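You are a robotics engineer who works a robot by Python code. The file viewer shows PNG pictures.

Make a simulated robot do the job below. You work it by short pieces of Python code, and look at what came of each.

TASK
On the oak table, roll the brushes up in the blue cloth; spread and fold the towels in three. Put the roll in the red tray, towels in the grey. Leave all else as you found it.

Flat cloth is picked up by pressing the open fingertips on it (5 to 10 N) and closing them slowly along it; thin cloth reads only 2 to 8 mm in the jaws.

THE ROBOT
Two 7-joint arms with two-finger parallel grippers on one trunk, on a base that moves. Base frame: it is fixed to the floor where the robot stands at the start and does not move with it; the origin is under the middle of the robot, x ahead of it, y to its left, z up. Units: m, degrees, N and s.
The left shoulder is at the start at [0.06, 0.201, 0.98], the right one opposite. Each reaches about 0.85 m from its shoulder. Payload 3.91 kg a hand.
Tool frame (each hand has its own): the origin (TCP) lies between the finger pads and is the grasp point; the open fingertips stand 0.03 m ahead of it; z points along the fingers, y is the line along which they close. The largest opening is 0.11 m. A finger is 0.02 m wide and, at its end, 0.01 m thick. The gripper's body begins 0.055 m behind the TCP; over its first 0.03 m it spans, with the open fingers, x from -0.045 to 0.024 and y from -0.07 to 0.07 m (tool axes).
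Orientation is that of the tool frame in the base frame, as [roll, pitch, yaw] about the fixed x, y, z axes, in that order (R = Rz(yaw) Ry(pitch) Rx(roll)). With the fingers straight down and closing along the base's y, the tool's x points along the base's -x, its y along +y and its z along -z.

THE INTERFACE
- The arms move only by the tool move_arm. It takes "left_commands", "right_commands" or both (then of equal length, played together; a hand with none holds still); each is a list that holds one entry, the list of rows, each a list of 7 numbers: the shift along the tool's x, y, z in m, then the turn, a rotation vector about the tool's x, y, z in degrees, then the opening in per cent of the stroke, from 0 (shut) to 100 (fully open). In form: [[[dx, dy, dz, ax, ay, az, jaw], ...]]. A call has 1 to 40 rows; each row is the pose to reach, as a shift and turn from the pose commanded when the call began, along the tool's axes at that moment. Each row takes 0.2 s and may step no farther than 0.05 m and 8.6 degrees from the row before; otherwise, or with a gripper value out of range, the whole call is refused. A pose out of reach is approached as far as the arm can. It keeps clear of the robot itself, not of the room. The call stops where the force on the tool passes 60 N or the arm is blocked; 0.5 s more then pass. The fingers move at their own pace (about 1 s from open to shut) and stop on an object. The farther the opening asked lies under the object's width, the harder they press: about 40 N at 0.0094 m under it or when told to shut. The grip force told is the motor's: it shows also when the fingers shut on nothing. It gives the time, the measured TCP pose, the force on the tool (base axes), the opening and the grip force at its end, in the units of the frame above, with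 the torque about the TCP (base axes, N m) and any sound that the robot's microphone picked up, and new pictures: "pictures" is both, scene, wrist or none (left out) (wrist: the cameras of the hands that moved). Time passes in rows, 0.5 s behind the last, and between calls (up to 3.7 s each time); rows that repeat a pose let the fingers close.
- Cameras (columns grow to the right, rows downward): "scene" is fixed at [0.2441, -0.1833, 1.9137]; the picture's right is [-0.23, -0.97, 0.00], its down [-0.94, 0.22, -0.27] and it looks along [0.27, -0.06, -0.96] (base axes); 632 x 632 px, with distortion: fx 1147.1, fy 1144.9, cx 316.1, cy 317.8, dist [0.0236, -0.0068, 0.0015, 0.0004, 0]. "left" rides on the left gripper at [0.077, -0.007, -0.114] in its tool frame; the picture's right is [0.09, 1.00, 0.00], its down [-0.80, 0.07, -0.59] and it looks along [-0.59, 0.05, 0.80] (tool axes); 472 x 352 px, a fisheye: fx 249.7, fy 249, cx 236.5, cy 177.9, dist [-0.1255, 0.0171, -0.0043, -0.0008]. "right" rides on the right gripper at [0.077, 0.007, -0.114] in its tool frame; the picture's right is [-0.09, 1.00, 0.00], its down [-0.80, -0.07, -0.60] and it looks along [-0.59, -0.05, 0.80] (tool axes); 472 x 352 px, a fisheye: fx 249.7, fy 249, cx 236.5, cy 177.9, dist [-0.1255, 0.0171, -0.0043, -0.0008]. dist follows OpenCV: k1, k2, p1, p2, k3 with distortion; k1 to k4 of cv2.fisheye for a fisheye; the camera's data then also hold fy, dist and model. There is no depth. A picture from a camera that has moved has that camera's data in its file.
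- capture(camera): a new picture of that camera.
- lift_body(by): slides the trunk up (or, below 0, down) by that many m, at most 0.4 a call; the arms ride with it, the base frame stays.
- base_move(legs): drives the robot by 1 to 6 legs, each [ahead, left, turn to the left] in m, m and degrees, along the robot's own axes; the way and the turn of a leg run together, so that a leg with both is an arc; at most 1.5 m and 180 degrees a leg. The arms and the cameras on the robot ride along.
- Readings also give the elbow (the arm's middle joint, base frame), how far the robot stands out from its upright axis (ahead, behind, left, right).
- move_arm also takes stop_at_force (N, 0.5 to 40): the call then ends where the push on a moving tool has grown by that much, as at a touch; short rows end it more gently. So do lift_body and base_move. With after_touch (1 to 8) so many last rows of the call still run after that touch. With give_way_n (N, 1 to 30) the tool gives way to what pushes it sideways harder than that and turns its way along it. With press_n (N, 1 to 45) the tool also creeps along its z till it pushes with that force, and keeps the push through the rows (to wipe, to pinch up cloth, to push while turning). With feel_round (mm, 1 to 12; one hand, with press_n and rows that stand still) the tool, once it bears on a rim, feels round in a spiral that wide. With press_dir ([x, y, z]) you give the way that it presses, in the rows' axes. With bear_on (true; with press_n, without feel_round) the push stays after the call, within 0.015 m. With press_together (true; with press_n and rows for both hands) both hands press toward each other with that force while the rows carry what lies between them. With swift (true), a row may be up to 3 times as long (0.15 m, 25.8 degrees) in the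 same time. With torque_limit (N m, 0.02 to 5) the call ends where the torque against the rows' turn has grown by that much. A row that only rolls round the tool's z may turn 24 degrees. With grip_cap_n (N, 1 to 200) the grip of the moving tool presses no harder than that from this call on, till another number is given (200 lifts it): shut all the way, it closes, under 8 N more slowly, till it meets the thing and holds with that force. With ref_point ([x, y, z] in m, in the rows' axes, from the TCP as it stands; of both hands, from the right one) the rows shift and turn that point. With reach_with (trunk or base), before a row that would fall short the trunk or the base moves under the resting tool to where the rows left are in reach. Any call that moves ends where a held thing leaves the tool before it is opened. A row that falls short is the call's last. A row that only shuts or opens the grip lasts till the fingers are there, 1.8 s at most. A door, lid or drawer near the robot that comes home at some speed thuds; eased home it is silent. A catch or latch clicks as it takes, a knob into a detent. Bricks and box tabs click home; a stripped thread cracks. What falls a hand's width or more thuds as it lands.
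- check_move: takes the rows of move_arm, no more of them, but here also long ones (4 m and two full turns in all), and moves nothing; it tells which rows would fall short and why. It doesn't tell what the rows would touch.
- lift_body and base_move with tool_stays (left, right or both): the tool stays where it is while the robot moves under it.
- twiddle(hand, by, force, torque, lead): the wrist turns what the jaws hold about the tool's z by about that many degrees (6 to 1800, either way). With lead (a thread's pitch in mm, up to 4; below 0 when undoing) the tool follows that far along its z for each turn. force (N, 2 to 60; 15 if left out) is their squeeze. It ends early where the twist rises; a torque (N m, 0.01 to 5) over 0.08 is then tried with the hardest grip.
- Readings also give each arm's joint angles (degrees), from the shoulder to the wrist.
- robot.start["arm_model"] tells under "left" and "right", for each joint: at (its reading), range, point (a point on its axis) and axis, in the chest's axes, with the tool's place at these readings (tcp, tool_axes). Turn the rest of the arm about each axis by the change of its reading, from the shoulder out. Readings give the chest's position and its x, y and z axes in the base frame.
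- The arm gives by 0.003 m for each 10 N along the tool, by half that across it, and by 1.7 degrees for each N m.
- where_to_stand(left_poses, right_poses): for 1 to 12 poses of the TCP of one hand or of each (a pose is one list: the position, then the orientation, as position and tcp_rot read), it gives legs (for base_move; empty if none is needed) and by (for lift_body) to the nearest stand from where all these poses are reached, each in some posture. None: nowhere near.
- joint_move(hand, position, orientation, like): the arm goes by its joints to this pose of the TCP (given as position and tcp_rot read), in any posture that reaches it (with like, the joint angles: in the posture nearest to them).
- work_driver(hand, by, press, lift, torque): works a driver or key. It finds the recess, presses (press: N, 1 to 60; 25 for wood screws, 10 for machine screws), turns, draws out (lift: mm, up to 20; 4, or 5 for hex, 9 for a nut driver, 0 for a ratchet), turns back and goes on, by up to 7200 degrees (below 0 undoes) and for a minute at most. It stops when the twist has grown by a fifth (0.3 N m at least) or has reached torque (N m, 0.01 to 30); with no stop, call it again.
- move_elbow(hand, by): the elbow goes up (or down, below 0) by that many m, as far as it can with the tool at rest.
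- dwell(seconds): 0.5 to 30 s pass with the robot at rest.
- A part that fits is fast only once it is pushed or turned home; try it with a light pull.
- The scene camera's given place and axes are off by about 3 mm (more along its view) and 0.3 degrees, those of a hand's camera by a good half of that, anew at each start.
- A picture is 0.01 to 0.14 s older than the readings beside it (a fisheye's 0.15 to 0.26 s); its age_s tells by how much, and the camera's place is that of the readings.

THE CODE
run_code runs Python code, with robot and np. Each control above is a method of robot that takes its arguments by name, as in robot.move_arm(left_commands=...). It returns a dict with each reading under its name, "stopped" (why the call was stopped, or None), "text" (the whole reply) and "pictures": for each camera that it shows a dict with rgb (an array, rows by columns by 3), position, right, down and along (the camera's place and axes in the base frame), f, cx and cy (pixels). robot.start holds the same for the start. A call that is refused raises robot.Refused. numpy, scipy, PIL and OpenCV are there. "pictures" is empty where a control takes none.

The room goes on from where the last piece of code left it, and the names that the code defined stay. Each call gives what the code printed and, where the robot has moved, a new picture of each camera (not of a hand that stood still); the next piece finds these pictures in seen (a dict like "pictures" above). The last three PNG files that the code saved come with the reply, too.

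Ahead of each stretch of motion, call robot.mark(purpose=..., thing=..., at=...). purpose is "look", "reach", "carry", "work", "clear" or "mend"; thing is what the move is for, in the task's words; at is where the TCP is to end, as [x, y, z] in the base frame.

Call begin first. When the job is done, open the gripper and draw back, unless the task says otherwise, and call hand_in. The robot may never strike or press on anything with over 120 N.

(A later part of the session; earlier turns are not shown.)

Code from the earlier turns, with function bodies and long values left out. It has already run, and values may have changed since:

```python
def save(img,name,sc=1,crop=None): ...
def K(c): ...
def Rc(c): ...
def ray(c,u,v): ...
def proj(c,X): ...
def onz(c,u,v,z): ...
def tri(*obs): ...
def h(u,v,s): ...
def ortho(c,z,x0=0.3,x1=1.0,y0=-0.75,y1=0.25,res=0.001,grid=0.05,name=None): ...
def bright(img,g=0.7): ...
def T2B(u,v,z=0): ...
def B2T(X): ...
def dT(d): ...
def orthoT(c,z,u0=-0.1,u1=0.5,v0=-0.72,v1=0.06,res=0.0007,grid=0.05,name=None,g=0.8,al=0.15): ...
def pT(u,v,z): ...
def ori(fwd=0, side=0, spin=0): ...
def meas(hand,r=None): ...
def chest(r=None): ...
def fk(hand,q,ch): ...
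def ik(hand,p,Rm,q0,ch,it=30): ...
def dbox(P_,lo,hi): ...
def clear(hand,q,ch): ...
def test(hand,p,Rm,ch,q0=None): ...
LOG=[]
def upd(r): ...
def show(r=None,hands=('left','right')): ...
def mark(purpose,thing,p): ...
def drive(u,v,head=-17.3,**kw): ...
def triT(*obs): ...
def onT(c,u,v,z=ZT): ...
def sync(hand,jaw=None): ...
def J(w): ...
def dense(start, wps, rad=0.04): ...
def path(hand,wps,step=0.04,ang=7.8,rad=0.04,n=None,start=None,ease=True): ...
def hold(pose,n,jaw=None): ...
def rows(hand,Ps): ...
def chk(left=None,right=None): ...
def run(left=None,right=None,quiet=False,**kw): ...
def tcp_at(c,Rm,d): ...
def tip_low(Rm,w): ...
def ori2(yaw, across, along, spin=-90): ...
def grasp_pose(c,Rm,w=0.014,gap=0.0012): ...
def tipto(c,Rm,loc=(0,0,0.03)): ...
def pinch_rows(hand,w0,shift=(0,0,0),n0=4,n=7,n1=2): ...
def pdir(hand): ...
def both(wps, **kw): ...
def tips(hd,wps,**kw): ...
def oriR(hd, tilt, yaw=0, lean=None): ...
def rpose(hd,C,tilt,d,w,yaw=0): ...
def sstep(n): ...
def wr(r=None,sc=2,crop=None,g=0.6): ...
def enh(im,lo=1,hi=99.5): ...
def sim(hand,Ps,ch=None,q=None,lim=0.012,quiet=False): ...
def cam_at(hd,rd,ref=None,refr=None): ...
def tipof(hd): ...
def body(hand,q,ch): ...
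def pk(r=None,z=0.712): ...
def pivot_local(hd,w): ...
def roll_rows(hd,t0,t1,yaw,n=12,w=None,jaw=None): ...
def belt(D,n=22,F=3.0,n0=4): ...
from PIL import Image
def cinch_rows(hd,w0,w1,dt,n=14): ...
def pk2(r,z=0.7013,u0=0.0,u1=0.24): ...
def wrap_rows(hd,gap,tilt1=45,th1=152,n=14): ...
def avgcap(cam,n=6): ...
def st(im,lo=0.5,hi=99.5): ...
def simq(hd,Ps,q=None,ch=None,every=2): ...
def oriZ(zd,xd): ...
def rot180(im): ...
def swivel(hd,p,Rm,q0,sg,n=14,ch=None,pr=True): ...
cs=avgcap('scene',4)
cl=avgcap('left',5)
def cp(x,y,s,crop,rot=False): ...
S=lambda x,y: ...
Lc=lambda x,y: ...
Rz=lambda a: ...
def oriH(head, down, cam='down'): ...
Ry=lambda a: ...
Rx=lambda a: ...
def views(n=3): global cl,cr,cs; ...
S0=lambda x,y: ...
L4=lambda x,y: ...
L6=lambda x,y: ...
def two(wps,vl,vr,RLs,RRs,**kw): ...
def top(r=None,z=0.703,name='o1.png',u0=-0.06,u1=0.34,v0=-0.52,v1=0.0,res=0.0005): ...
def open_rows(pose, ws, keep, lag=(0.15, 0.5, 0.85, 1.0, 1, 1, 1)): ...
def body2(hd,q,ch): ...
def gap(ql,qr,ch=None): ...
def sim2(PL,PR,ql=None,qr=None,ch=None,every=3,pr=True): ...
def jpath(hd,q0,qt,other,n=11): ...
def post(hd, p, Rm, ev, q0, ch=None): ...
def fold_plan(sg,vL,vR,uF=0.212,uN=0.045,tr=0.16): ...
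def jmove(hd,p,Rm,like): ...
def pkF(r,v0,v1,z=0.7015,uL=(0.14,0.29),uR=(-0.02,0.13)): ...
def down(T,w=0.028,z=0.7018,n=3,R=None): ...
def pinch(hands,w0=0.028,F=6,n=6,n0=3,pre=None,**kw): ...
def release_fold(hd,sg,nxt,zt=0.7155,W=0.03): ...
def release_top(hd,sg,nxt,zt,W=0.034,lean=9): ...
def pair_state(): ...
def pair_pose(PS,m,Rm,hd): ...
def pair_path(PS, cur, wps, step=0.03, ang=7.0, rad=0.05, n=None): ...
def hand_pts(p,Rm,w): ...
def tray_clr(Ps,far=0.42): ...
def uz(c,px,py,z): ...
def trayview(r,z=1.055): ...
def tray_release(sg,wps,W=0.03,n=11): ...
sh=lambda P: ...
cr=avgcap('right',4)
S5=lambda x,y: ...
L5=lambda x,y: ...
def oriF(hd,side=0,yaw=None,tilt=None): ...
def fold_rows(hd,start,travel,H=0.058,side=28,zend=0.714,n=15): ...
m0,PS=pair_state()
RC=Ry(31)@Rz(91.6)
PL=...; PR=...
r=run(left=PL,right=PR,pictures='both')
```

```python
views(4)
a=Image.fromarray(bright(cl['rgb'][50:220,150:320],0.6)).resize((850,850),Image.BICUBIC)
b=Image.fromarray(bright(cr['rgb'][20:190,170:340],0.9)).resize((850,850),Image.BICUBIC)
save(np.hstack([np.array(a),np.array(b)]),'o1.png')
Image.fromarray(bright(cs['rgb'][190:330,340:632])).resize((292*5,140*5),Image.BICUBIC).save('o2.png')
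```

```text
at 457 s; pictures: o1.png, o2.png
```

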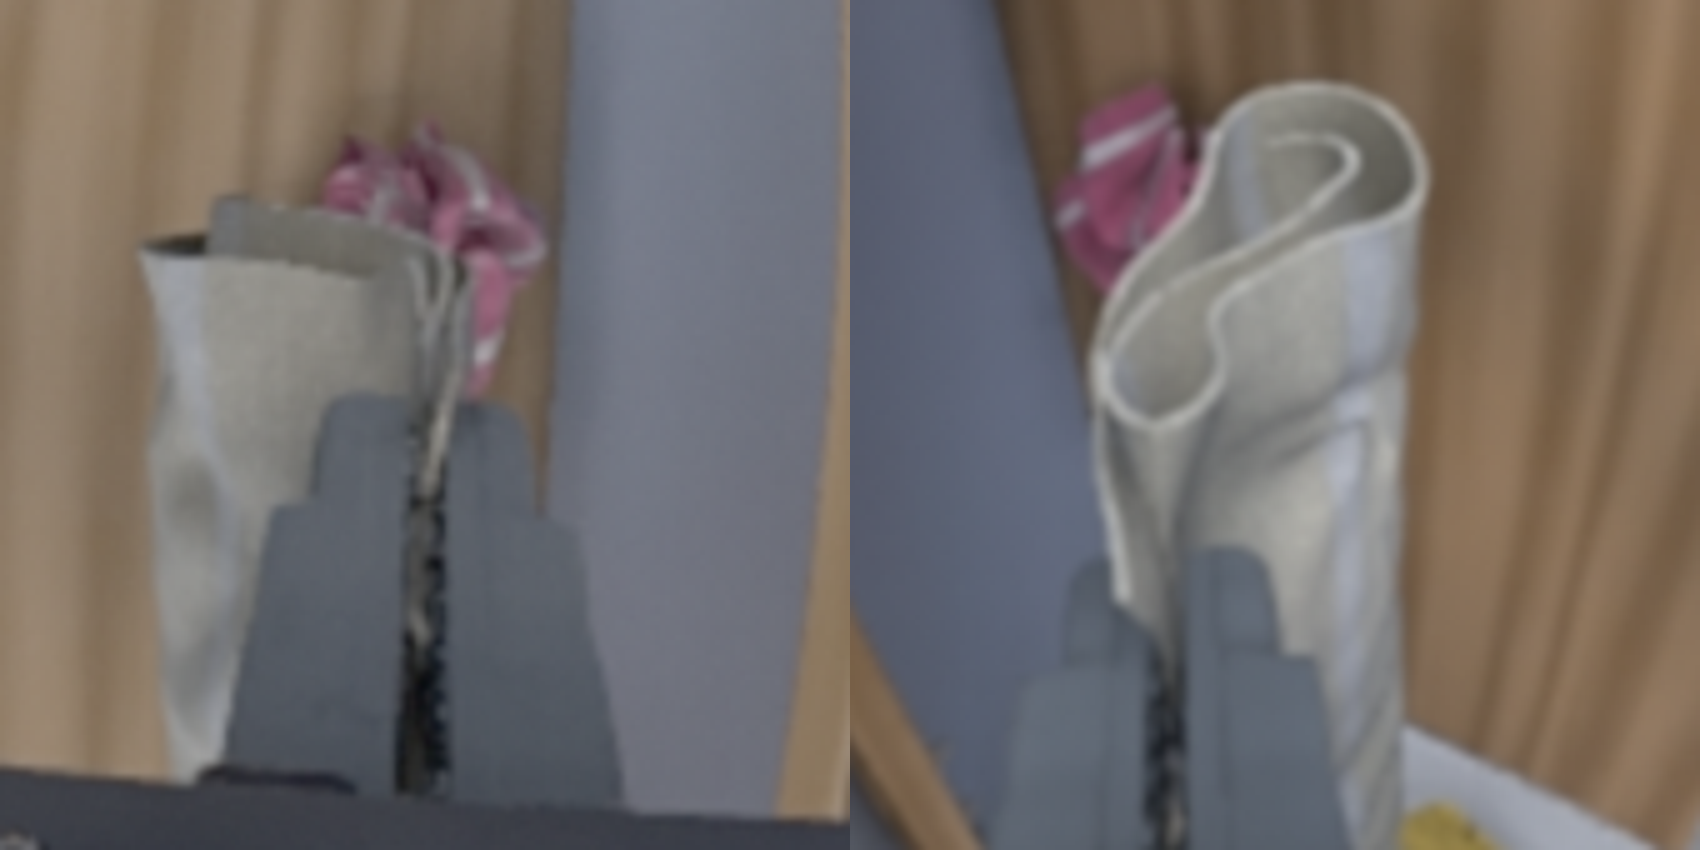

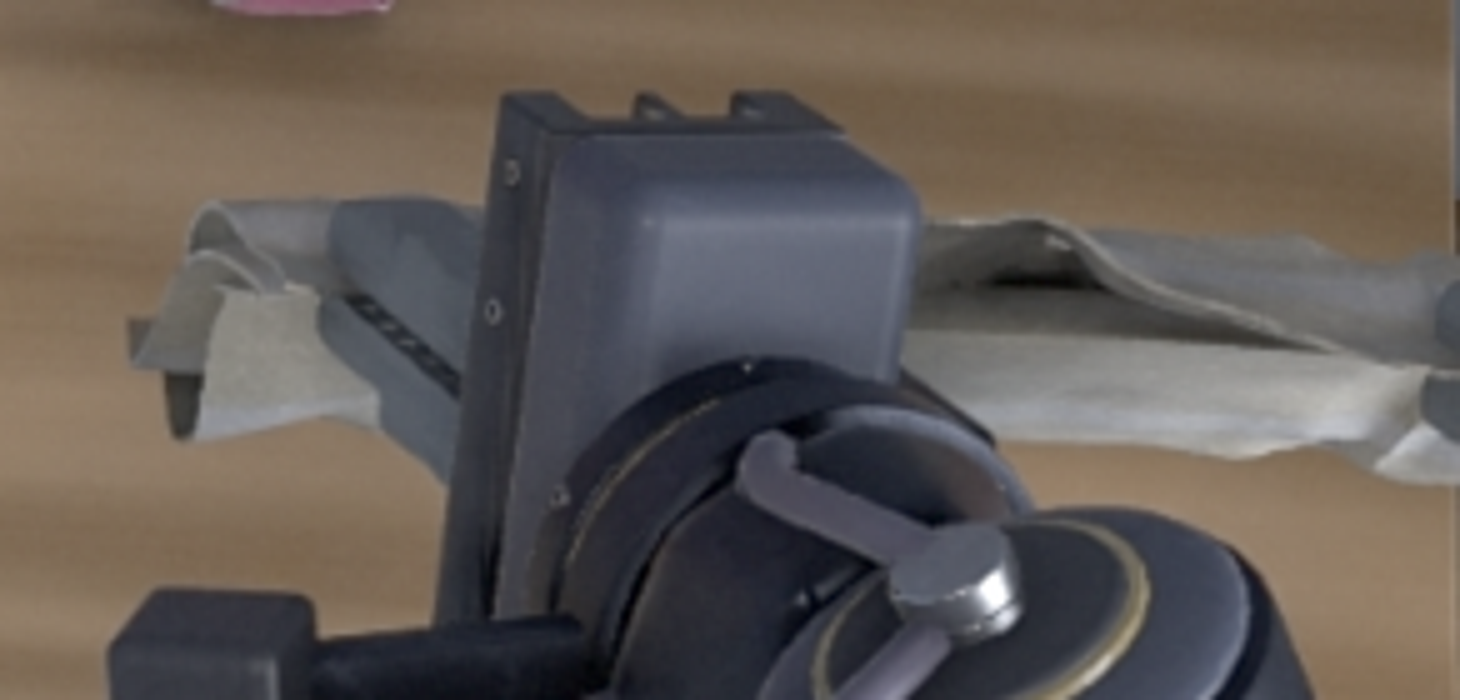

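```python
mark('carry','folded beige towel to the grey tray',[0.33,-0.501,1.10])
r=upd(robot.lift_body(by=0.18)); sync('left',0.); sync('right',0.); show(r)
m1,PS=pair_state(); print(m1,PS['left'][0])
PL,PR,cur=pair_path(PS,(m1,np.eye(3)),[([0.30,-0.502,1.215],Ry(5)),([0.394,-0.502,1.166],Ry(6))])
ql,qr=sim2(PL,PR); print(tray_clr(PL),tray_clr(PR))
PL2,PR2,cur2=pair_path(PS,cur,[([0.402,-0.502,1.141],Ry(6)),([0.36,-0.502,1.119],Ry(-2)),([0.326,-0.502,1.078],Ry(-11))],step=0.016,rad=0.02,n=None)
for P in (PL2,PR2): print(tray_clr(P))
chk(PL,PR)
```

```text
t 459.6 stopped: None chest [-0.342 -0.513  1.1  ]
  left p [ 0.0745 -0.4233  1.2415] z [ 0.58  0.33 -0.75] y [ 0.8  -0.03  0.6 ] F [ 0.4 -1.1 -0.3] w 0.0029 gf 40.1 q [-80, 14, -38, 100, -48, 74, -32] clr (0.247, 0.43, 0.345)
  right p [ 0.0734 -0.6013  1.241 ] z [ 0.55  0.41 -0.72] y [-0.8   0.03 -0.59] F [0.7 1.6 0. ] w 0.0025 gf 40.1 q [-12, -5, 15, 109, -9, 42, -71] clr (0.252, 0.433, 0.348)
[ 0.09092491 -0.50113057  1.21917729] [ 8.93815489e-04  8.78044503e-02 -9.46303969e-05]
0 L [-78, 17, -38, 98, -47, 71, -34] (0.235, 0.43, 0.328) R [-11, -2, 14, 107, -9, 41, -72] (0.239, 0.433, 0.33) gap 0.084 err 0.0
3 L [-65, 28, -39, 86, -42, 62, -42] (0.178, 0.43, 0.243) R [-9, 11, 13, 94, -10, 39, -77] (0.182, 0.433, 0.245) gap 0.082 err 0.0
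6 L [-52, 39, -36, 70, -36, 58, -50] (0.13, 0.43, 0.158) R [-8, 24, 12, 78, -10, 40, -82] (0.133, 0.433, 0.161) gap 0.08 err 0.0
9 L [-41, 51, -33, 53, -32, 56, -54] (0.101, 0.43, 0.078) R [-6, 38, 13, 62, -10, 40, -87] (0.103, 0.433, 0.081) gap 0.078 err 0.0
11 L [-37, 56, -31, 46, -30, 57, -56] (0.103, 0.43, 0.05) R [-5, 44, 13, 56, -10, 41, -89] (0.103, 0.433, 0.053) gap 0.078 err 0.0002
 => min gap 0.078 min clr [0.101 0.43  0.05 ] err 0.0002
[0.1011 0.0759 1.1565] [0.1023 0.0759 1.156 ]
[0.0183 0.0537 1.0702]
[0.0214 0.0539 1.0701]
 sim left 12 rows; min clr shelf/table/wall [0.101 0.43  0.05 ] at [ 9  0 11] err 0.0 q [-37, 56, -31, 46, -30, 57, -56]
 sim right 12 rows; min clr shelf/table/wall [0.102 0.433 0.053] at [10  0 11] err 0.0002 q [-5, 44, 13, 56, -10, 41, -89]
 check: every row is in reach
at 460 s; pictures: scene, right, left
```

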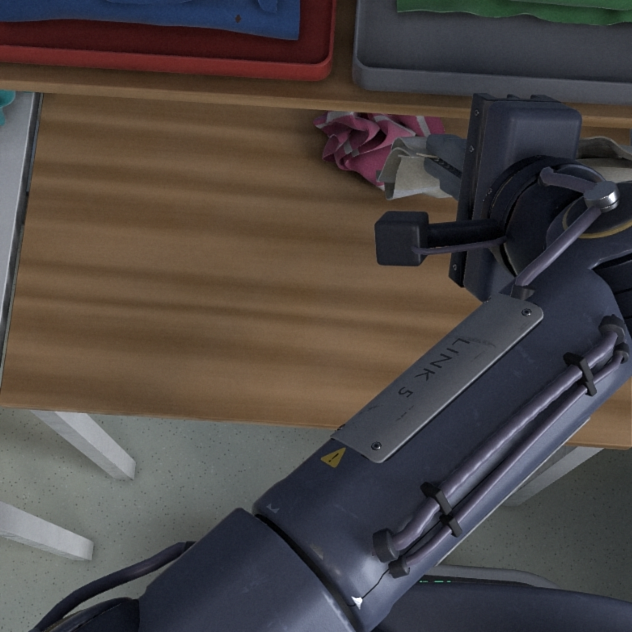

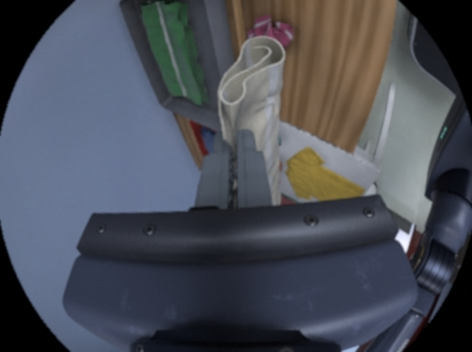

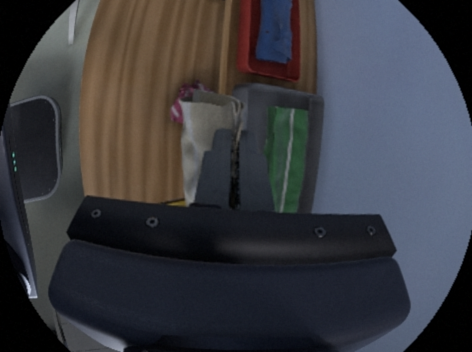

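```python
r=run(left=PL,right=PR,pictures='both')
print(tipof('left'),tipof('right'))
views(3)
a=Image.fromarray(bright(cl['rgb'][0:220,110:370],0.55)).resize((910,770),Image.BICUBIC)
b=Image.fromarray(bright(cr['rgb'][0:220,110:370],0.8)).resize((910,770),Image.BICUBIC)
save(np.hstack([np.array(a),np.array(b)]),'o2.png')
trayview({'pictures':{'left':cl,'right':cr}},z=1.065)
```

```text
t 463.3 stopped: None chest [-0.34  -0.514  1.1  ]
  left p [ 0.3751 -0.4235  1.1869] z [ 0.65  0.33 -0.68] y [ 0.73 -0.04  0.68] F [ 0.6 -1.9 -0.3] w 0.0029 gf 40.0 q [-36, 55, -30, 48, -33, 56, -55] clr (0.103, 0.429, 0.052)
  right p [ 0.3742 -0.603   1.187 ] z [ 0.62  0.41 -0.66] y [-0.74  0.03 -0.67] F [ 0.5  2.5 -0.1] w 0.0025 gf 39.4 q [-5, 43, 14, 56, -11, 41, -88] clr (0.104, 0.432, 0.054)
  > left joints allow a turn about the tool's z of: [120.0, -250.0]
  > right joints allow a turn about the tool's z of: [290.0, -100.0]
[ 0.39468553 -0.41348868  1.16649402] [ 0.39297362 -0.59063827  1.16708304]
at 463 s; pictures: scene, right, left, o2.png, o1.png
```

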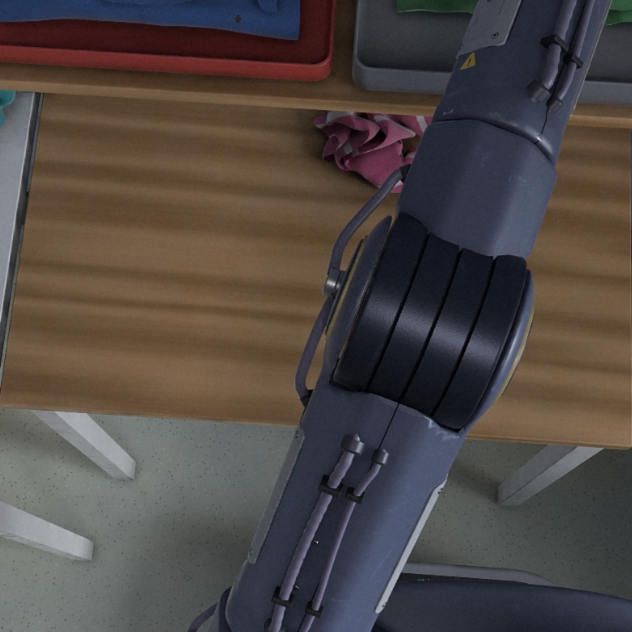

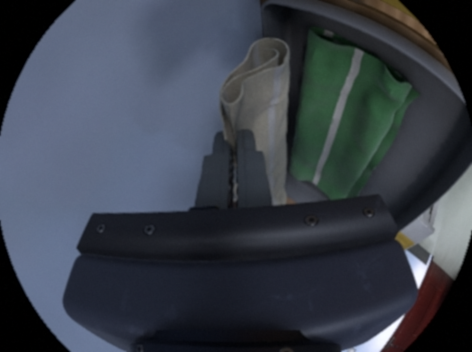

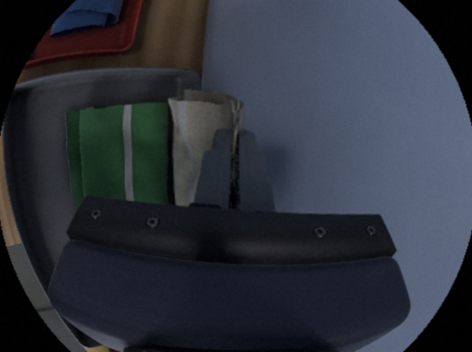

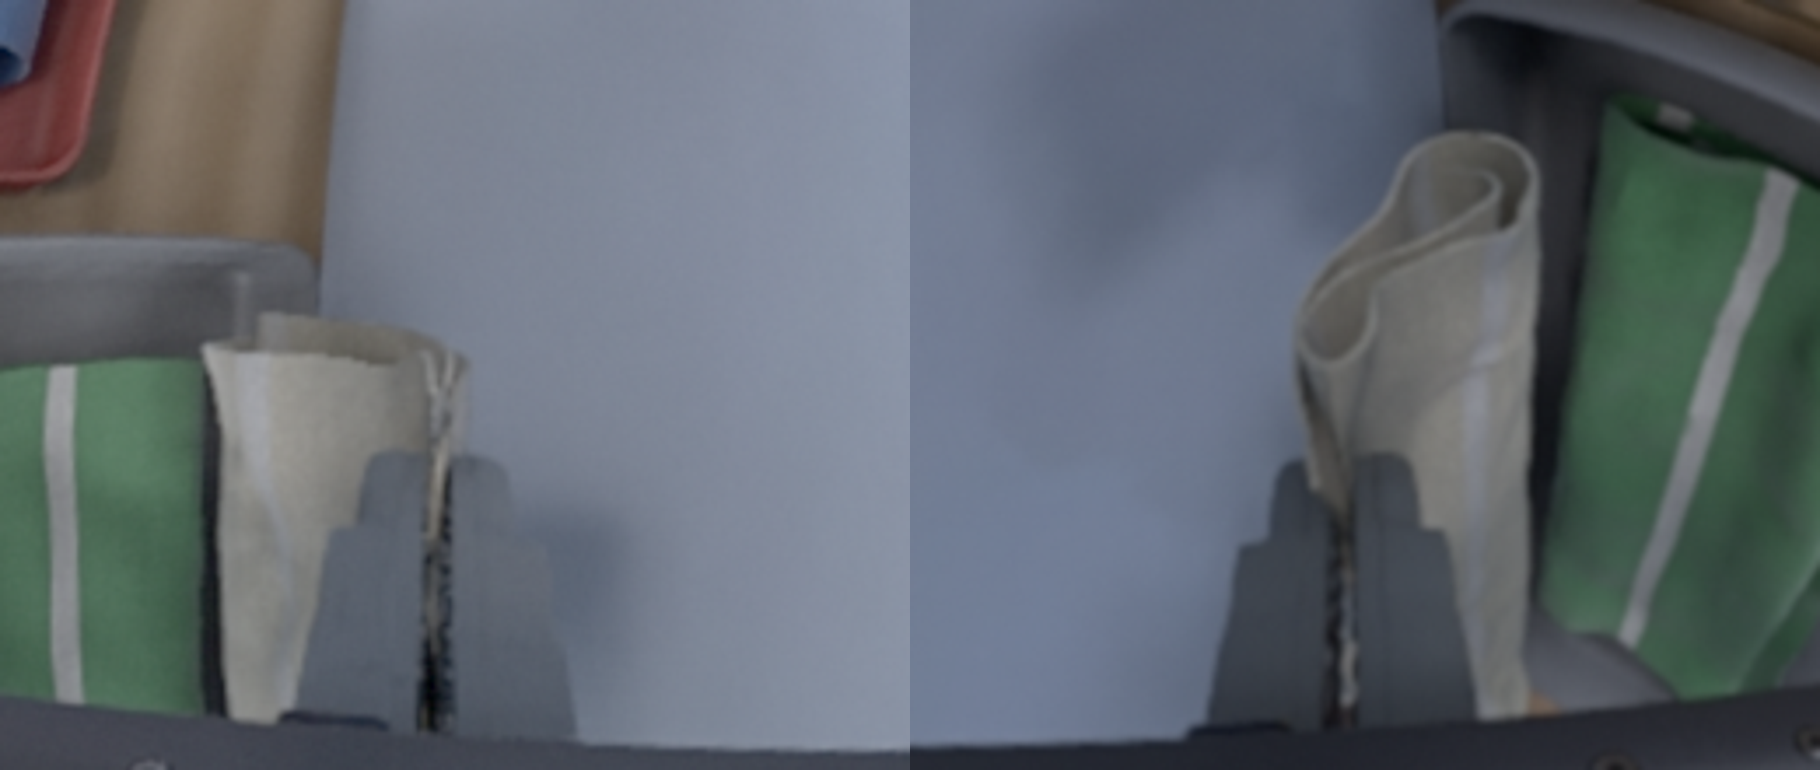

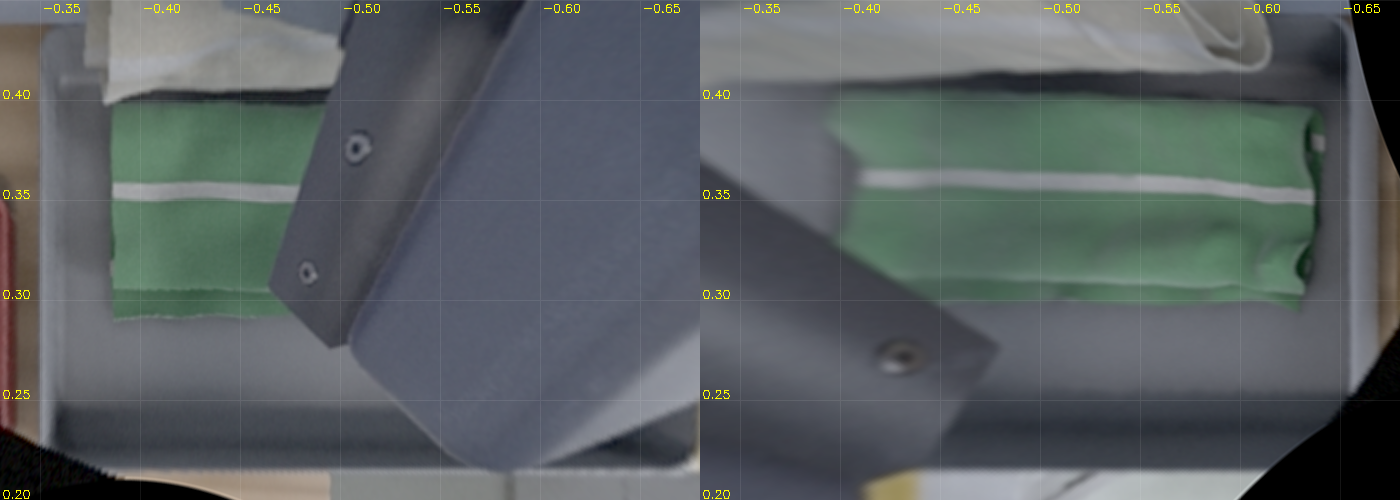

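```python
PL2,PR2,cur2=pair_path(PS,cur,[([0.392,-0.502,1.143],Ry(6)),([0.352,-0.502,1.122],Ry(-2)),([0.319,-0.502,1.079],Ry(-11))],step=0.016,rad=0.02)
print(len(PL2),tray_clr(PL2),tray_clr(PR2)); sim2(PL2,PR2,every=4)
mark('carry','lay the beige towel in the grey tray',[0.319,-0.502,1.10])
r=run(left=PL2,right=PR2,pictures='both',stop_at_force=None) if False else run(left=PL2,right=PR2,pictures='both')
print(tipof('left'),tipof('right'))
views(3)
a=Image.fromarray(bright(cl['rgb'][0:220,110:370],0.55)).resize((910,770),Image.BICUBIC)
b=Image.fromarray(bright(cr['rgb'][0:220,110:370],0.8)).resize((910,770),Image.BICUBIC)
save(np.hstack([np.array(a),np.array(b)]),'o2.png')
trayview({'pictures':{'left':cl,'right':cr}},z=1.07)
```

```text
9 [0.0188 0.0597 1.0712] [0.0223 0.0602 1.0711]
0 L [-36, 55, -30, 48, -33, 55, -54] (0.097, 0.429, 0.051) R [-4, 44, 14, 58, -11, 40, -88] (0.097, 0.432, 0.053) gap 0.079 err 0.0001
4 L [-38, 53, -28, 57, -32, 58, -55] (0.05, 0.429, 0.08) R [-4, 41, 13, 66, -10, 42, -85] (0.051, 0.432, 0.082) gap 0.078 err 0.0
8 L [-37, 52, -26, 61, -29, 61, -57] (0.019, 0.406, 0.098) R [-3, 41, 12, 70, -9, 46, -83] (0.022, 0.409, 0.1) gap 0.078 err 0.0
 => min gap 0.078 min clr [0.019 0.406 0.051] err 0.0002
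t 465.6 stopped: None chest [-0.34  -0.514  1.1  ]
  left p [ 0.307  -0.4238  1.1051] z [ 0.42  0.33 -0.84] y [ 0.9  -0.03  0.44] F [ 0.3 -1.1 -0.2] w 0.0029 gf 39.6 q [-38, 52, -28, 61, -28, 61, -58] clr (0.021, 0.408, 0.1)
  right p [ 0.3063 -0.6018  1.1031] z [ 0.41  0.41 -0.82] y [-0.9   0.03 -0.43] F [0.5 1.5 0.2] w 0.0025 gf 39.9 q [-3, 41, 12, 70, -9, 46, -83] clr (0.024, 0.411, 0.101)
  > left joints allow a turn about the tool's z of: [120.0, -260.0]
  > right joints allow a turn about the tool's z of: [290.0, -110.0]
[ 0.31965631 -0.41387724  1.07976066] [ 0.3185151  -0.58967599  1.07852977]
at 466 s; pictures: scene, right, left, o2.png, o1.png
```

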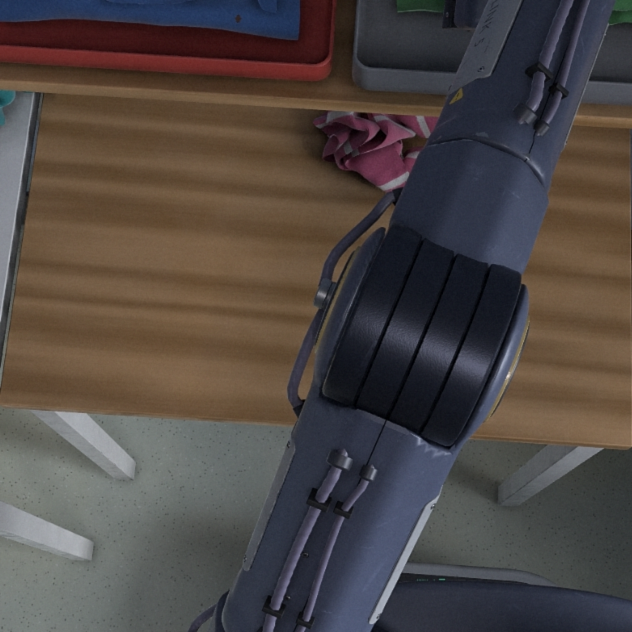

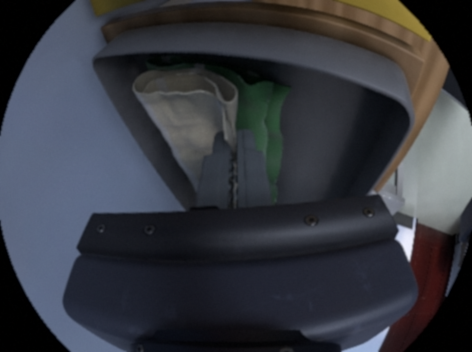

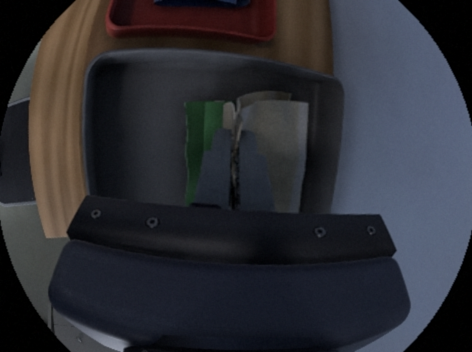

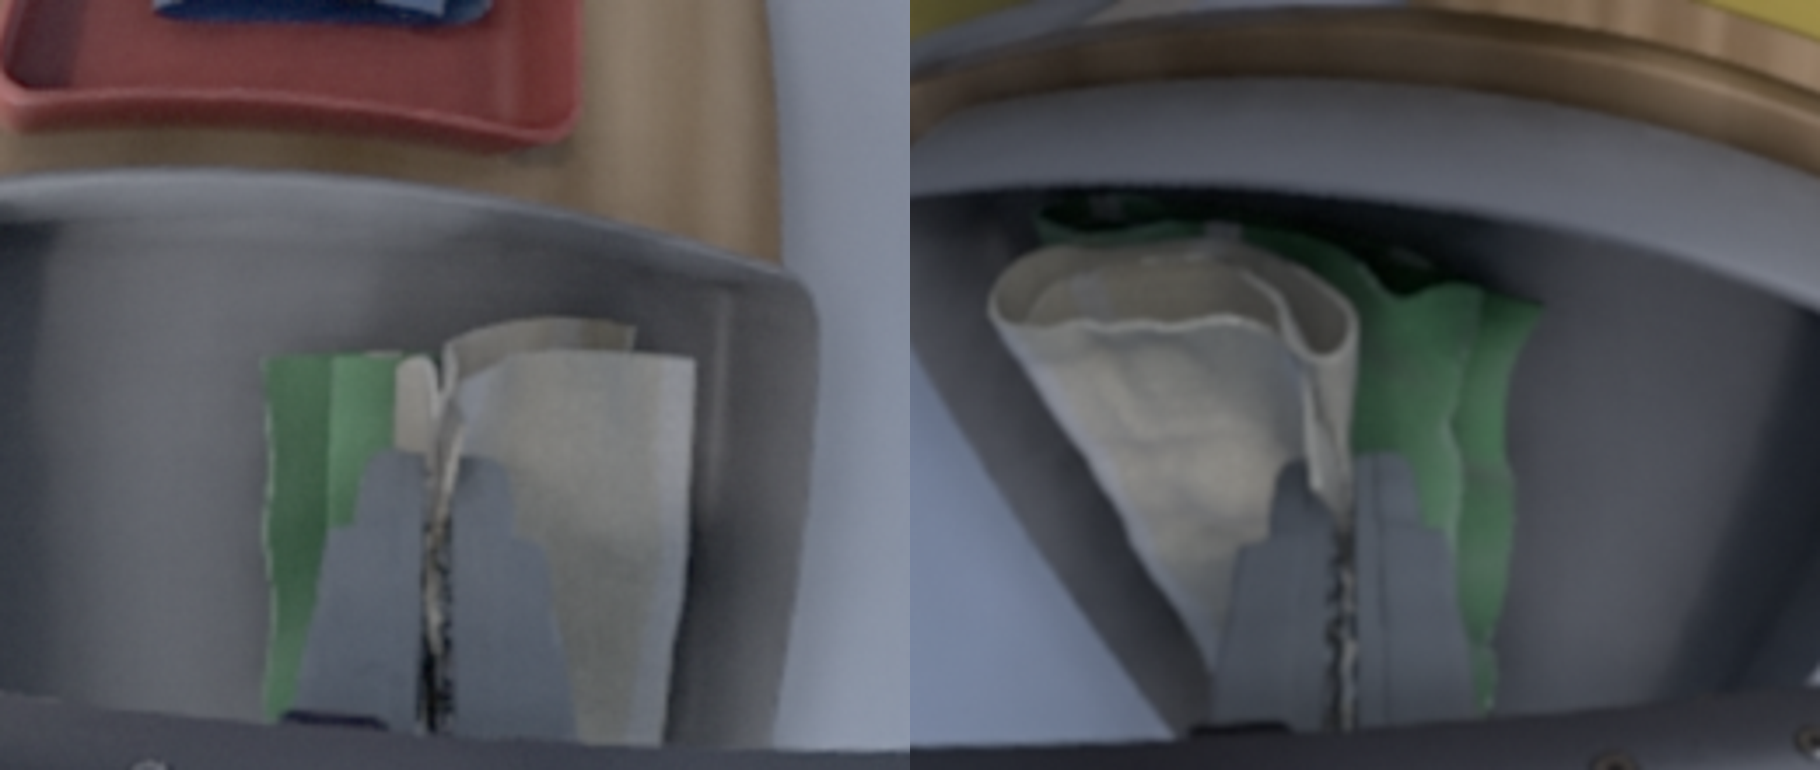

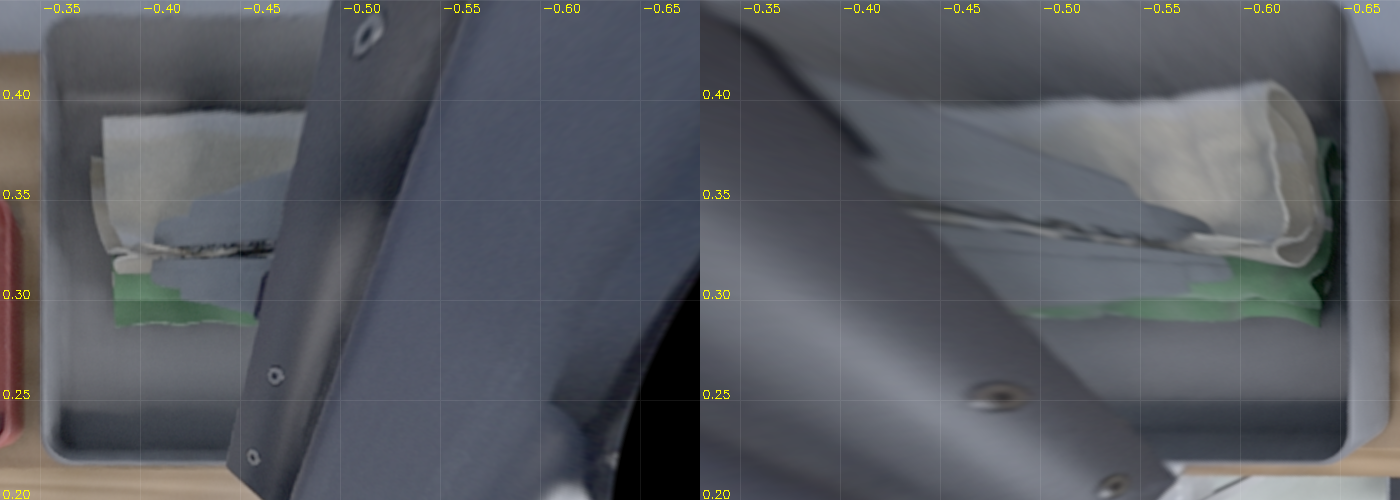

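```python
z=1.0765
PL,PR=tray_release(-1,[(0.309,z,-8),(0.281,z,-15),(0.270,1.12,-8),(0.21,1.20,8)])
print(len(PL),tray_clr(PL),tray_clr(PR)); sim2(PL,PR,every=5)
for P in (PL,PR): print([ (round(float((p+Rm[:,2]*0.03)[0]),3),round(float(p[2]+tip_low(Rm,j*0.0011)),3)) for p,Rm,j in P])
assert min(tray_clr(PL)[0],tray_clr(PR)[0])>0.004
mark('clear','beige towel in the grey tray',PL[-1][0])
r=run(left=PL,right=PR,pictures='both')
views(3)
trayview({'pictures':{'left':cl,'right':cr}},z=1.07)
a=Image.fromarray(bright(cl['rgb'][0:220,110:370],0.55)).resize((910,770),Image.BICUBIC)
b=Image.fromarray(bright(cr['rgb'][0:220,110:370],0.8)).resize((910,770),Image.BICUBIC)
save(np.hstack([np.array(a),np.array(b)]),'o2.png')
```

```text
15 [0.0184 0.0636 1.0666] [0.0186 0.0641 1.0659]
0 L [-37, 53, -27, 60, -28, 62, -58] (0.021, 0.408, 0.096) R [-3, 41, 12, 69, -9, 46, -83] (0.023, 0.41, 0.097) gap 0.077 err 0.0001
5 L [-35, 55, -24, 54, -24, 73, -65] (0.033, 0.42, 0.102) R [-4, 44, 12, 63, -8, 59, -80] (0.036, 0.423, 0.102) gap 0.075 err 0.0
10 L [-46, 40, -28, 70, -30, 69, -57] (0.112, 0.429, 0.169) R [-6, 27, 13, 78, -8, 52, -78] (0.115, 0.432, 0.169) gap 0.077 err 0.0
14 L [-57, 30, -32, 81, -39, 65, -47] (0.163, 0.429, 0.22) R [-8, 16, 14, 89, -10, 44, -77] (0.165, 0.432, 0.221) gap 0.08 err 0.0001
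 => min gap 0.075 min clr [0.021 0.408 0.085] err 0.0001
[(0.322, 1.07), (0.326, 1.07), (0.331, 1.071), (0.333, 1.072), (0.322, 1.069), (0.301, 1.067), (0.281, 1.073), (0.275, 1.091), (0.269, 1.109), (0.258, 1.124), (0.246, 1.138), (0.235, 1.152), (0.223, 1.167), (0.214, 1.179), (0.21, 1.183)]
[(0.321, 1.068), (0.325, 1.068), (0.33, 1.069), (0.332, 1.07), (0.322, 1.068), (0.301, 1.066), (0.281, 1.073), (0.275, 1.09), (0.269, 1.108), (0.258, 1.123), (0.246, 1.137), (0.235, 1.152), (0.223, 1.166), (0.214, 1.178), (0.21, 1.183)]
t 469.4 stopped: None chest [-0.341 -0.514  1.1  ]
  left p [ 0.1944 -0.4238  1.2231] z [ 0.54  0.33 -0.78] y [ 0.83 -0.03  0.56] F [ 0.5 -0.7  0.1] w 0.0299 gf 0.0 q [-56, 30, -31, 81, -40, 66, -47] clr (0.164, 0.43, 0.222)
  right p [ 0.1949 -0.6025  1.2225] z [ 0.52  0.41 -0.75] y [-0.83  0.03 -0.55] F [0.5 1.3 0. ] w 0.0305 gf 0.0 q [-7, 16, 14, 89, -10, 44, -77] clr (0.167, 0.432, 0.223)
  > left joints allow a turn about the tool's z of: [130.0, -280.0]
  > right joints allow a turn about the tool's z of: [300.0, -130.0]
at 469 s; pictures: scene, right, left, o1.png, o2.png
```

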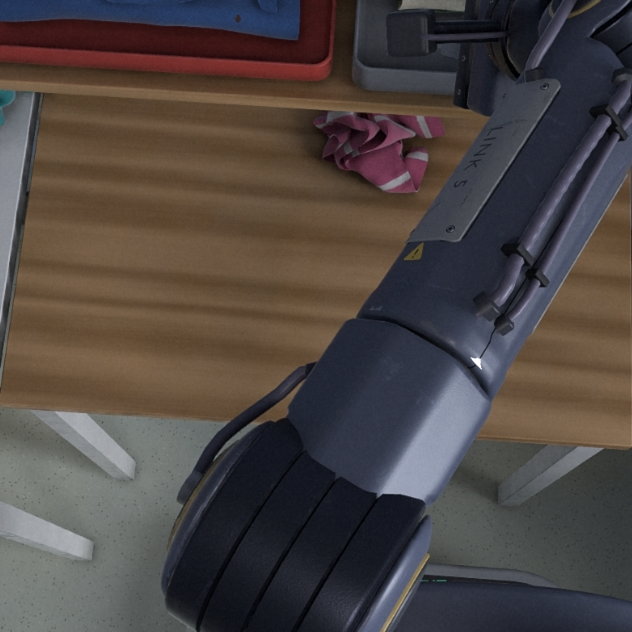

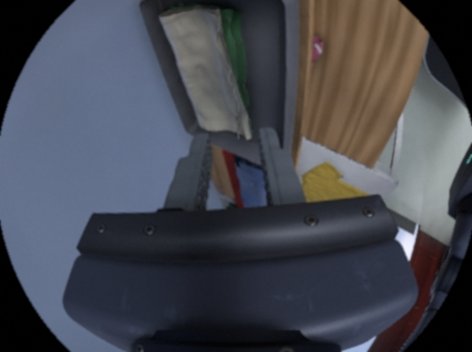

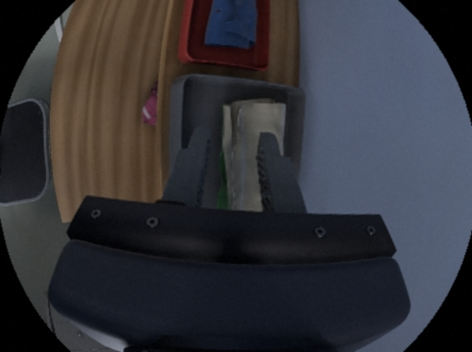

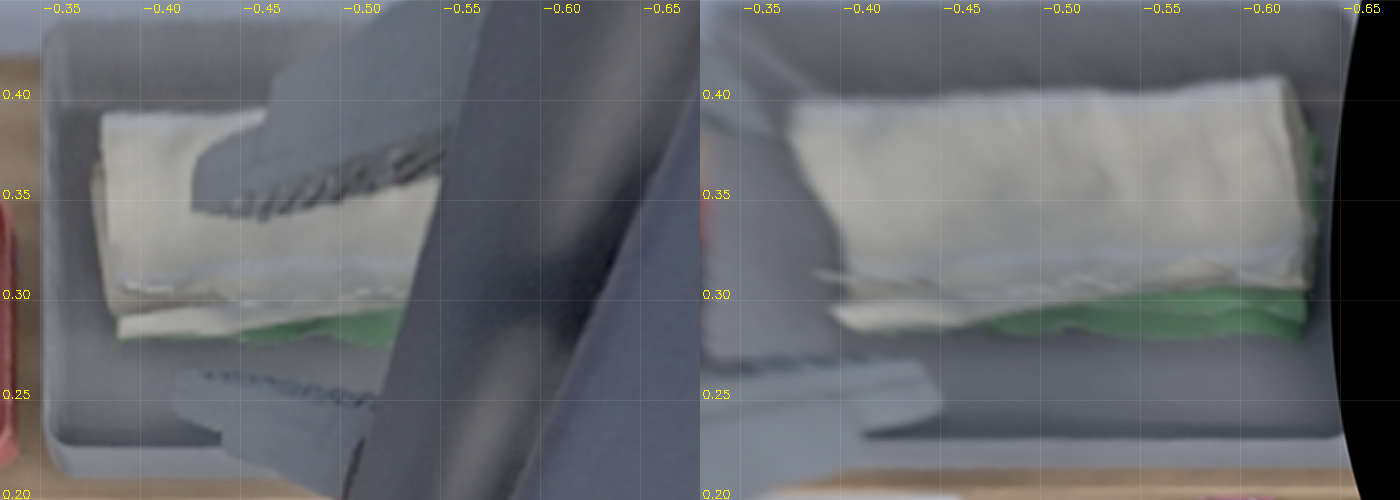

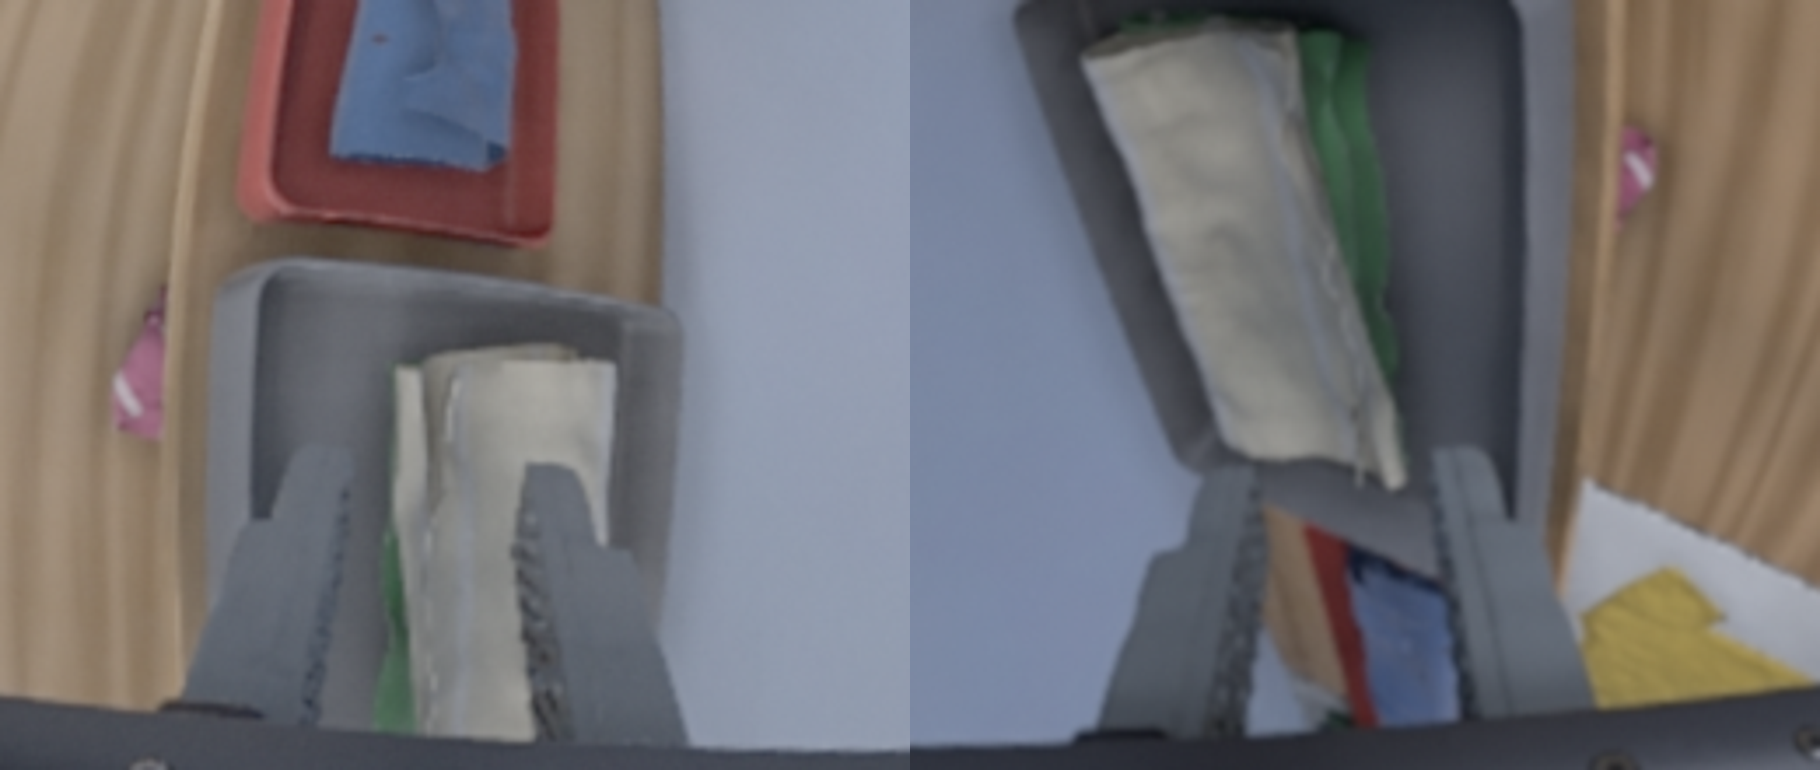

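```python
for i,L in enumerate(LOG):
    if 344<L['time_s']<427:
        pl,Rl=meas('left',L); pr,Rr=meas('right',L)
        print(i,L['time_s'],'ch',chest(L)[0].round(3),'L',(pl+Rl[:,2]*0.03).round(3),Rl[:,2].round(2),Rl[:,0].round(2),L['left_grip_width'],np.round(L['left_joint angles']).astype(int).tolist(),'| R',(pr+Rr[:,2]*0.03).round(3),Rr[:,2].round(2),Rr[:,0].round(2),L['right_grip_width'],np.round(L['right_joint angles']).astype(int).tolist())
```

```text
94 344.7 ch [-0.34  -0.514  1.101] L [ 0.327 -0.424  1.067] [ 0.41  0.29 -0.86] [-0.12  0.96  0.27] 0.0025 [-36, 54, -26, 59, -27, 61, -57] | R [ 0.326 -0.588  1.069] [ 0.4   0.39 -0.83] [ 0.17 -0.92 -0.35] 0.0029 [9, 47, 37, 68, -35, 50, -70]
95 348.5 ch [-0.341 -0.514  1.101] L [ 0.219 -0.424  1.19 ] [ 0.53  0.29 -0.8 ] [-0.16  0.96  0.25] 0.0302 [-54, 31, -29, 80, -38, 64, -46] | R [ 0.22  -0.587  1.19 ] [ 0.51  0.39 -0.77] [ 0.22 -0.92 -0.32] 0.0299 [12, 22, 42, 88, -28, 48, -65]
96 352.7 ch [-0.341 -0.513  1.101] L [ 0.07  -0.379  1.07 ] [ 0.2  -0.76 -0.61] [ 0.24  0.64 -0.73] 0.0482 [-13, 12, -29, 116, 46, 59, -143] | R [ 0.136 -0.636  1.02 ] [ 0.56  0.17 -0.81] [-0.83  0.11 -0.55] 0.0269 [-4, 16, 12, 123, -66, 20, 71]
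97 355.5 ch [-0.342 -0.513  0.92 ] L [ 0.07  -0.379  0.891] [ 0.2  -0.76 -0.61] [ 0.24  0.64 -0.73] 0.0482 [-16, 12, -32, 116, 47, 60, -143] | R [ 0.136 -0.636  0.841] [ 0.56  0.17 -0.81] [-0.83  0.11 -0.55] 0.0269 [-1, 16, 15, 123, -67, 21, 71]
98 357.3 ch [-0.341 -0.513  0.92 ] L [ 0.07  -0.379  0.89 ] [ 0.2  -0.76 -0.61] [ 0.24  0.64 -0.73] 0.0482 [-16, 12, -32, 116, 47, 60, -143] | R [ 0.299 -0.628  0.767] [ 0.61  0.   -0.79] [-0.79 -0.   -0.61] 0.0269 [-8, 46, 6, 93, -83, 26, 76]
99 359.1 ch [-0.341 -0.513  0.92 ] L [ 0.07  -0.379  0.89 ] [ 0.2  -0.76 -0.61] [ 0.24  0.64 -0.73] 0.0482 [-16, 12, -32, 116, 47, 60, -143] | R [ 0.351 -0.641  0.706] [ 0.47  0.   -0.88] [-0.88  0.   -0.47] 0.0269 [1, 60, 16, 71, -64, 37, 48]
100 363.0 ch [-0.341 -0.513  0.92 ] L [ 0.07  -0.379  0.89 ] [ 0.2  -0.76 -0.61] [ 0.24  0.64 -0.73] 0.0482 [-16, 12, -32, 116, 47, 59, -143] | R [ 0.352 -0.641  0.706] [ 0.48 -0.   -0.88] [-0.88  0.   -0.48] 0.0 [1, 60, 15, 72, -64, 36, 48]
101 364.4 ch [-0.341 -0.513  0.92 ] L [ 0.07  -0.379  0.89 ] [ 0.2  -0.76 -0.61] [ 0.24  0.64 -0.73] 0.0482 [-16, 12, -32, 116, 47, 59, -143] | R [ 0.347 -0.637  0.713] [ 0.37  0.05 -0.93] [-0.93  0.02 -0.37] 0.034 [4, 62, 22, 65, -55, 45, 37]
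102 365.6 ch [-0.341 -0.513  0.92 ] L [ 0.07  -0.379  0.89 ] [ 0.2  -0.76 -0.61] [ 0.24  0.64 -0.73] 0.0482 [-16, 12, -32, 116, 47, 59, -143] | R [ 0.351 -0.629  0.706] [ 0.38 -0.   -0.93] [-0.93  0.   -0.38] 0.031 [1, 64, 19, 64, -57, 46, 40]
103 379.6 ch [-0.341 -0.513  0.92 ] L [ 0.07  -0.379  0.89 ] [ 0.2  -0.76 -0.61] [ 0.24  0.64 -0.73] 0.0482 [-16, 12, -32, 116, 47, 59, -143] | R [ 0.352 -0.629  0.705] [ 0.38 -0.   -0.93] [-0.93  0.   -0.38] 0.0025 [0, 64, 19, 64, -57, 46, 40]
104 386.8 ch [-0.342 -0.513  0.921] L [ 0.07  -0.386  0.874] [ 0.16 -0.95 -0.26] [-0.04  0.26 -0.97] 0.0482 [0, 27, -29, 116, 66, 81, -148] | R [ 0.125 -0.591  1.05 ] [ 0.29  0.5  -0.81] [-0.96  0.15 -0.25] 0.0025 [15, 10, 40, 88, -3, 63, 26]
105 394.8 ch [-0.341 -0.513  0.921] L [ 0.132 -0.465  0.852] [ 0.2  -0.94 -0.26] [-0.06  0.25 -0.97] 0.0482 [-7, 37, -22, 110, 80, 71, -147] | R [ 0.122 -0.588  1.11 ] [ 0.09  0.58 -0.81] [-0.82 -0.42 -0.39] 0.0024 [15, 21, 49, 68, -5, 86, -4]
106 399.2 ch [-0.341 -0.513  0.921] L [ 0.153 -0.543  0.839] [ 0.24 -0.94 -0.26] [-0.06  0.25 -0.97] 0.0019 [-14, 43, -17, 109, 92, 62, -151] | R [ 0.122 -0.588  1.109] [ 0.09  0.58 -0.81] [-0.82 -0.42 -0.39] 0.0024 [15, 21, 49, 68, -5, 86, -4]
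107 402.9 ch [-0.342 -0.513  0.921] L [ 0.05  -0.336  0.975] [ 0.21 -0.14 -0.97] [ 0.03  0.99 -0.14] 0.0019 [-57, -2, -39, 104, -17, 70, -70] | R [ 0.056 -0.614  0.974] [ 0.15  0.53 -0.83] [-0.99  0.08 -0.13] 0.0025 [28, 3, 41, 106, 9, 61, 10]
108 408.5 ch [-0.341 -0.513  0.92 ] L [ 0.204 -0.337  0.717] [ 0.17 -0.1  -0.98] [ 0.01  0.99 -0.1 ] 0.0019 [-19, 45, -26, 94, 6, 35, -95] | R [ 0.205 -0.615  0.718] [ 0.12  0.53 -0.84] [-0.99  0.07 -0.1 ] 0.0025 [15, 48, 18, 90, -2, 36, -1]
109 410.4 ch [-0.341 -0.513  0.92 ] L [ 0.233 -0.336  0.708] [ 0.24 -0.04 -0.97] [ 0.01  1.   -0.03] 0.0019 [-21, 49, -28, 91, 4, 30, -92] | R [ 0.233 -0.615  0.706] [ 0.27  0.05 -0.96] [-0.96  0.01 -0.27] 0.0024 [-19, 50, -12, 90, -21, 29, 27]
110 412.8 ch [-0.341 -0.513  0.921] L [ 0.271 -0.336  0.744] [ 0.47 -0.04 -0.88] [ 0.02  1.   -0.03] 0.0339 [-23, 46, -29, 94, 6, 17, -94] | R [ 0.207 -0.664  0.742] [ 0.38 -0.   -0.93] [-0.93 -0.   -0.38] 0.0344 [-24, 40, -20, 103, -28, 21, 31]
111 416.1 ch [-0.341 -0.513  0.92 ] L [ 0.233 -0.353  0.724] [ 0.31 -0.02 -0.95] [ 0.95 -0.06  0.31] 0.0279 [-12, 44, -9, 94, -30, 29, -155] | R [ 0.206 -0.664  0.742] [ 0.38 -0.   -0.93] [-0.93 -0.   -0.38] 0.0344 [-24, 40, -20, 103, -28, 21, 31]
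112 418.1 ch [-0.341 -0.513  0.921] L [ 0.233 -0.353  0.724] [ 0.31 -0.02 -0.95] [ 0.95 -0.06  0.31] 0.0279 [-12, 44, -9, 94, -30, 29, -155] | R [ 0.05  -0.52   0.775] [ 0.41 -0.03 -0.91] [-0.91  0.06 -0.41] 0.0344 [-28, 35, 17, 122, -70, 45, 101]
113 419.7 ch [-0.341 -0.512  0.921] L [ 0.233 -0.352  0.724] [ 0.31 -0.02 -0.95] [ 0.95 -0.06  0.31] 0.0279 [-12, 44, -9, 94, -30, 29, -155] | R [ 0.06  -0.344  0.723] [ 0.41 -0.02 -0.91] [-0.91  0.05 -0.41] 0.0284 [-43, 62, 18, 92, -68, 53, 106]
114 421.5 ch [-0.341 -0.512  0.921] L [ 0.238 -0.351  0.705] [ 0.33 -0.04 -0.94] [ 0.94 -0.05  0.33] 0.0309 [-10, 46, -9, 94, -31, 24, -155] | R [ 0.071 -0.346  0.706] [ 0.4  -0.04 -0.91] [-0.91  0.05 -0.41] 0.0284 [-42, 65, 17, 91, -69, 53, 106]
115 426.0 ch [-0.342 -0.513  0.921] L [ 0.24  -0.352  0.704] [ 0.32 -0.04 -0.95] [ 0.94 -0.05  0.33] 0.0021 [-10, 46, -8, 94, -31, 25, -155] | R [ 0.073 -0.345  0.705] [ 0.41 -0.04 -0.91] [-0.91  0.05 -0.41] 0.0022 [-42, 65, 17, 90, -69, 52, 106]
at 469 s; pictures: none, as the robot has not moved
```

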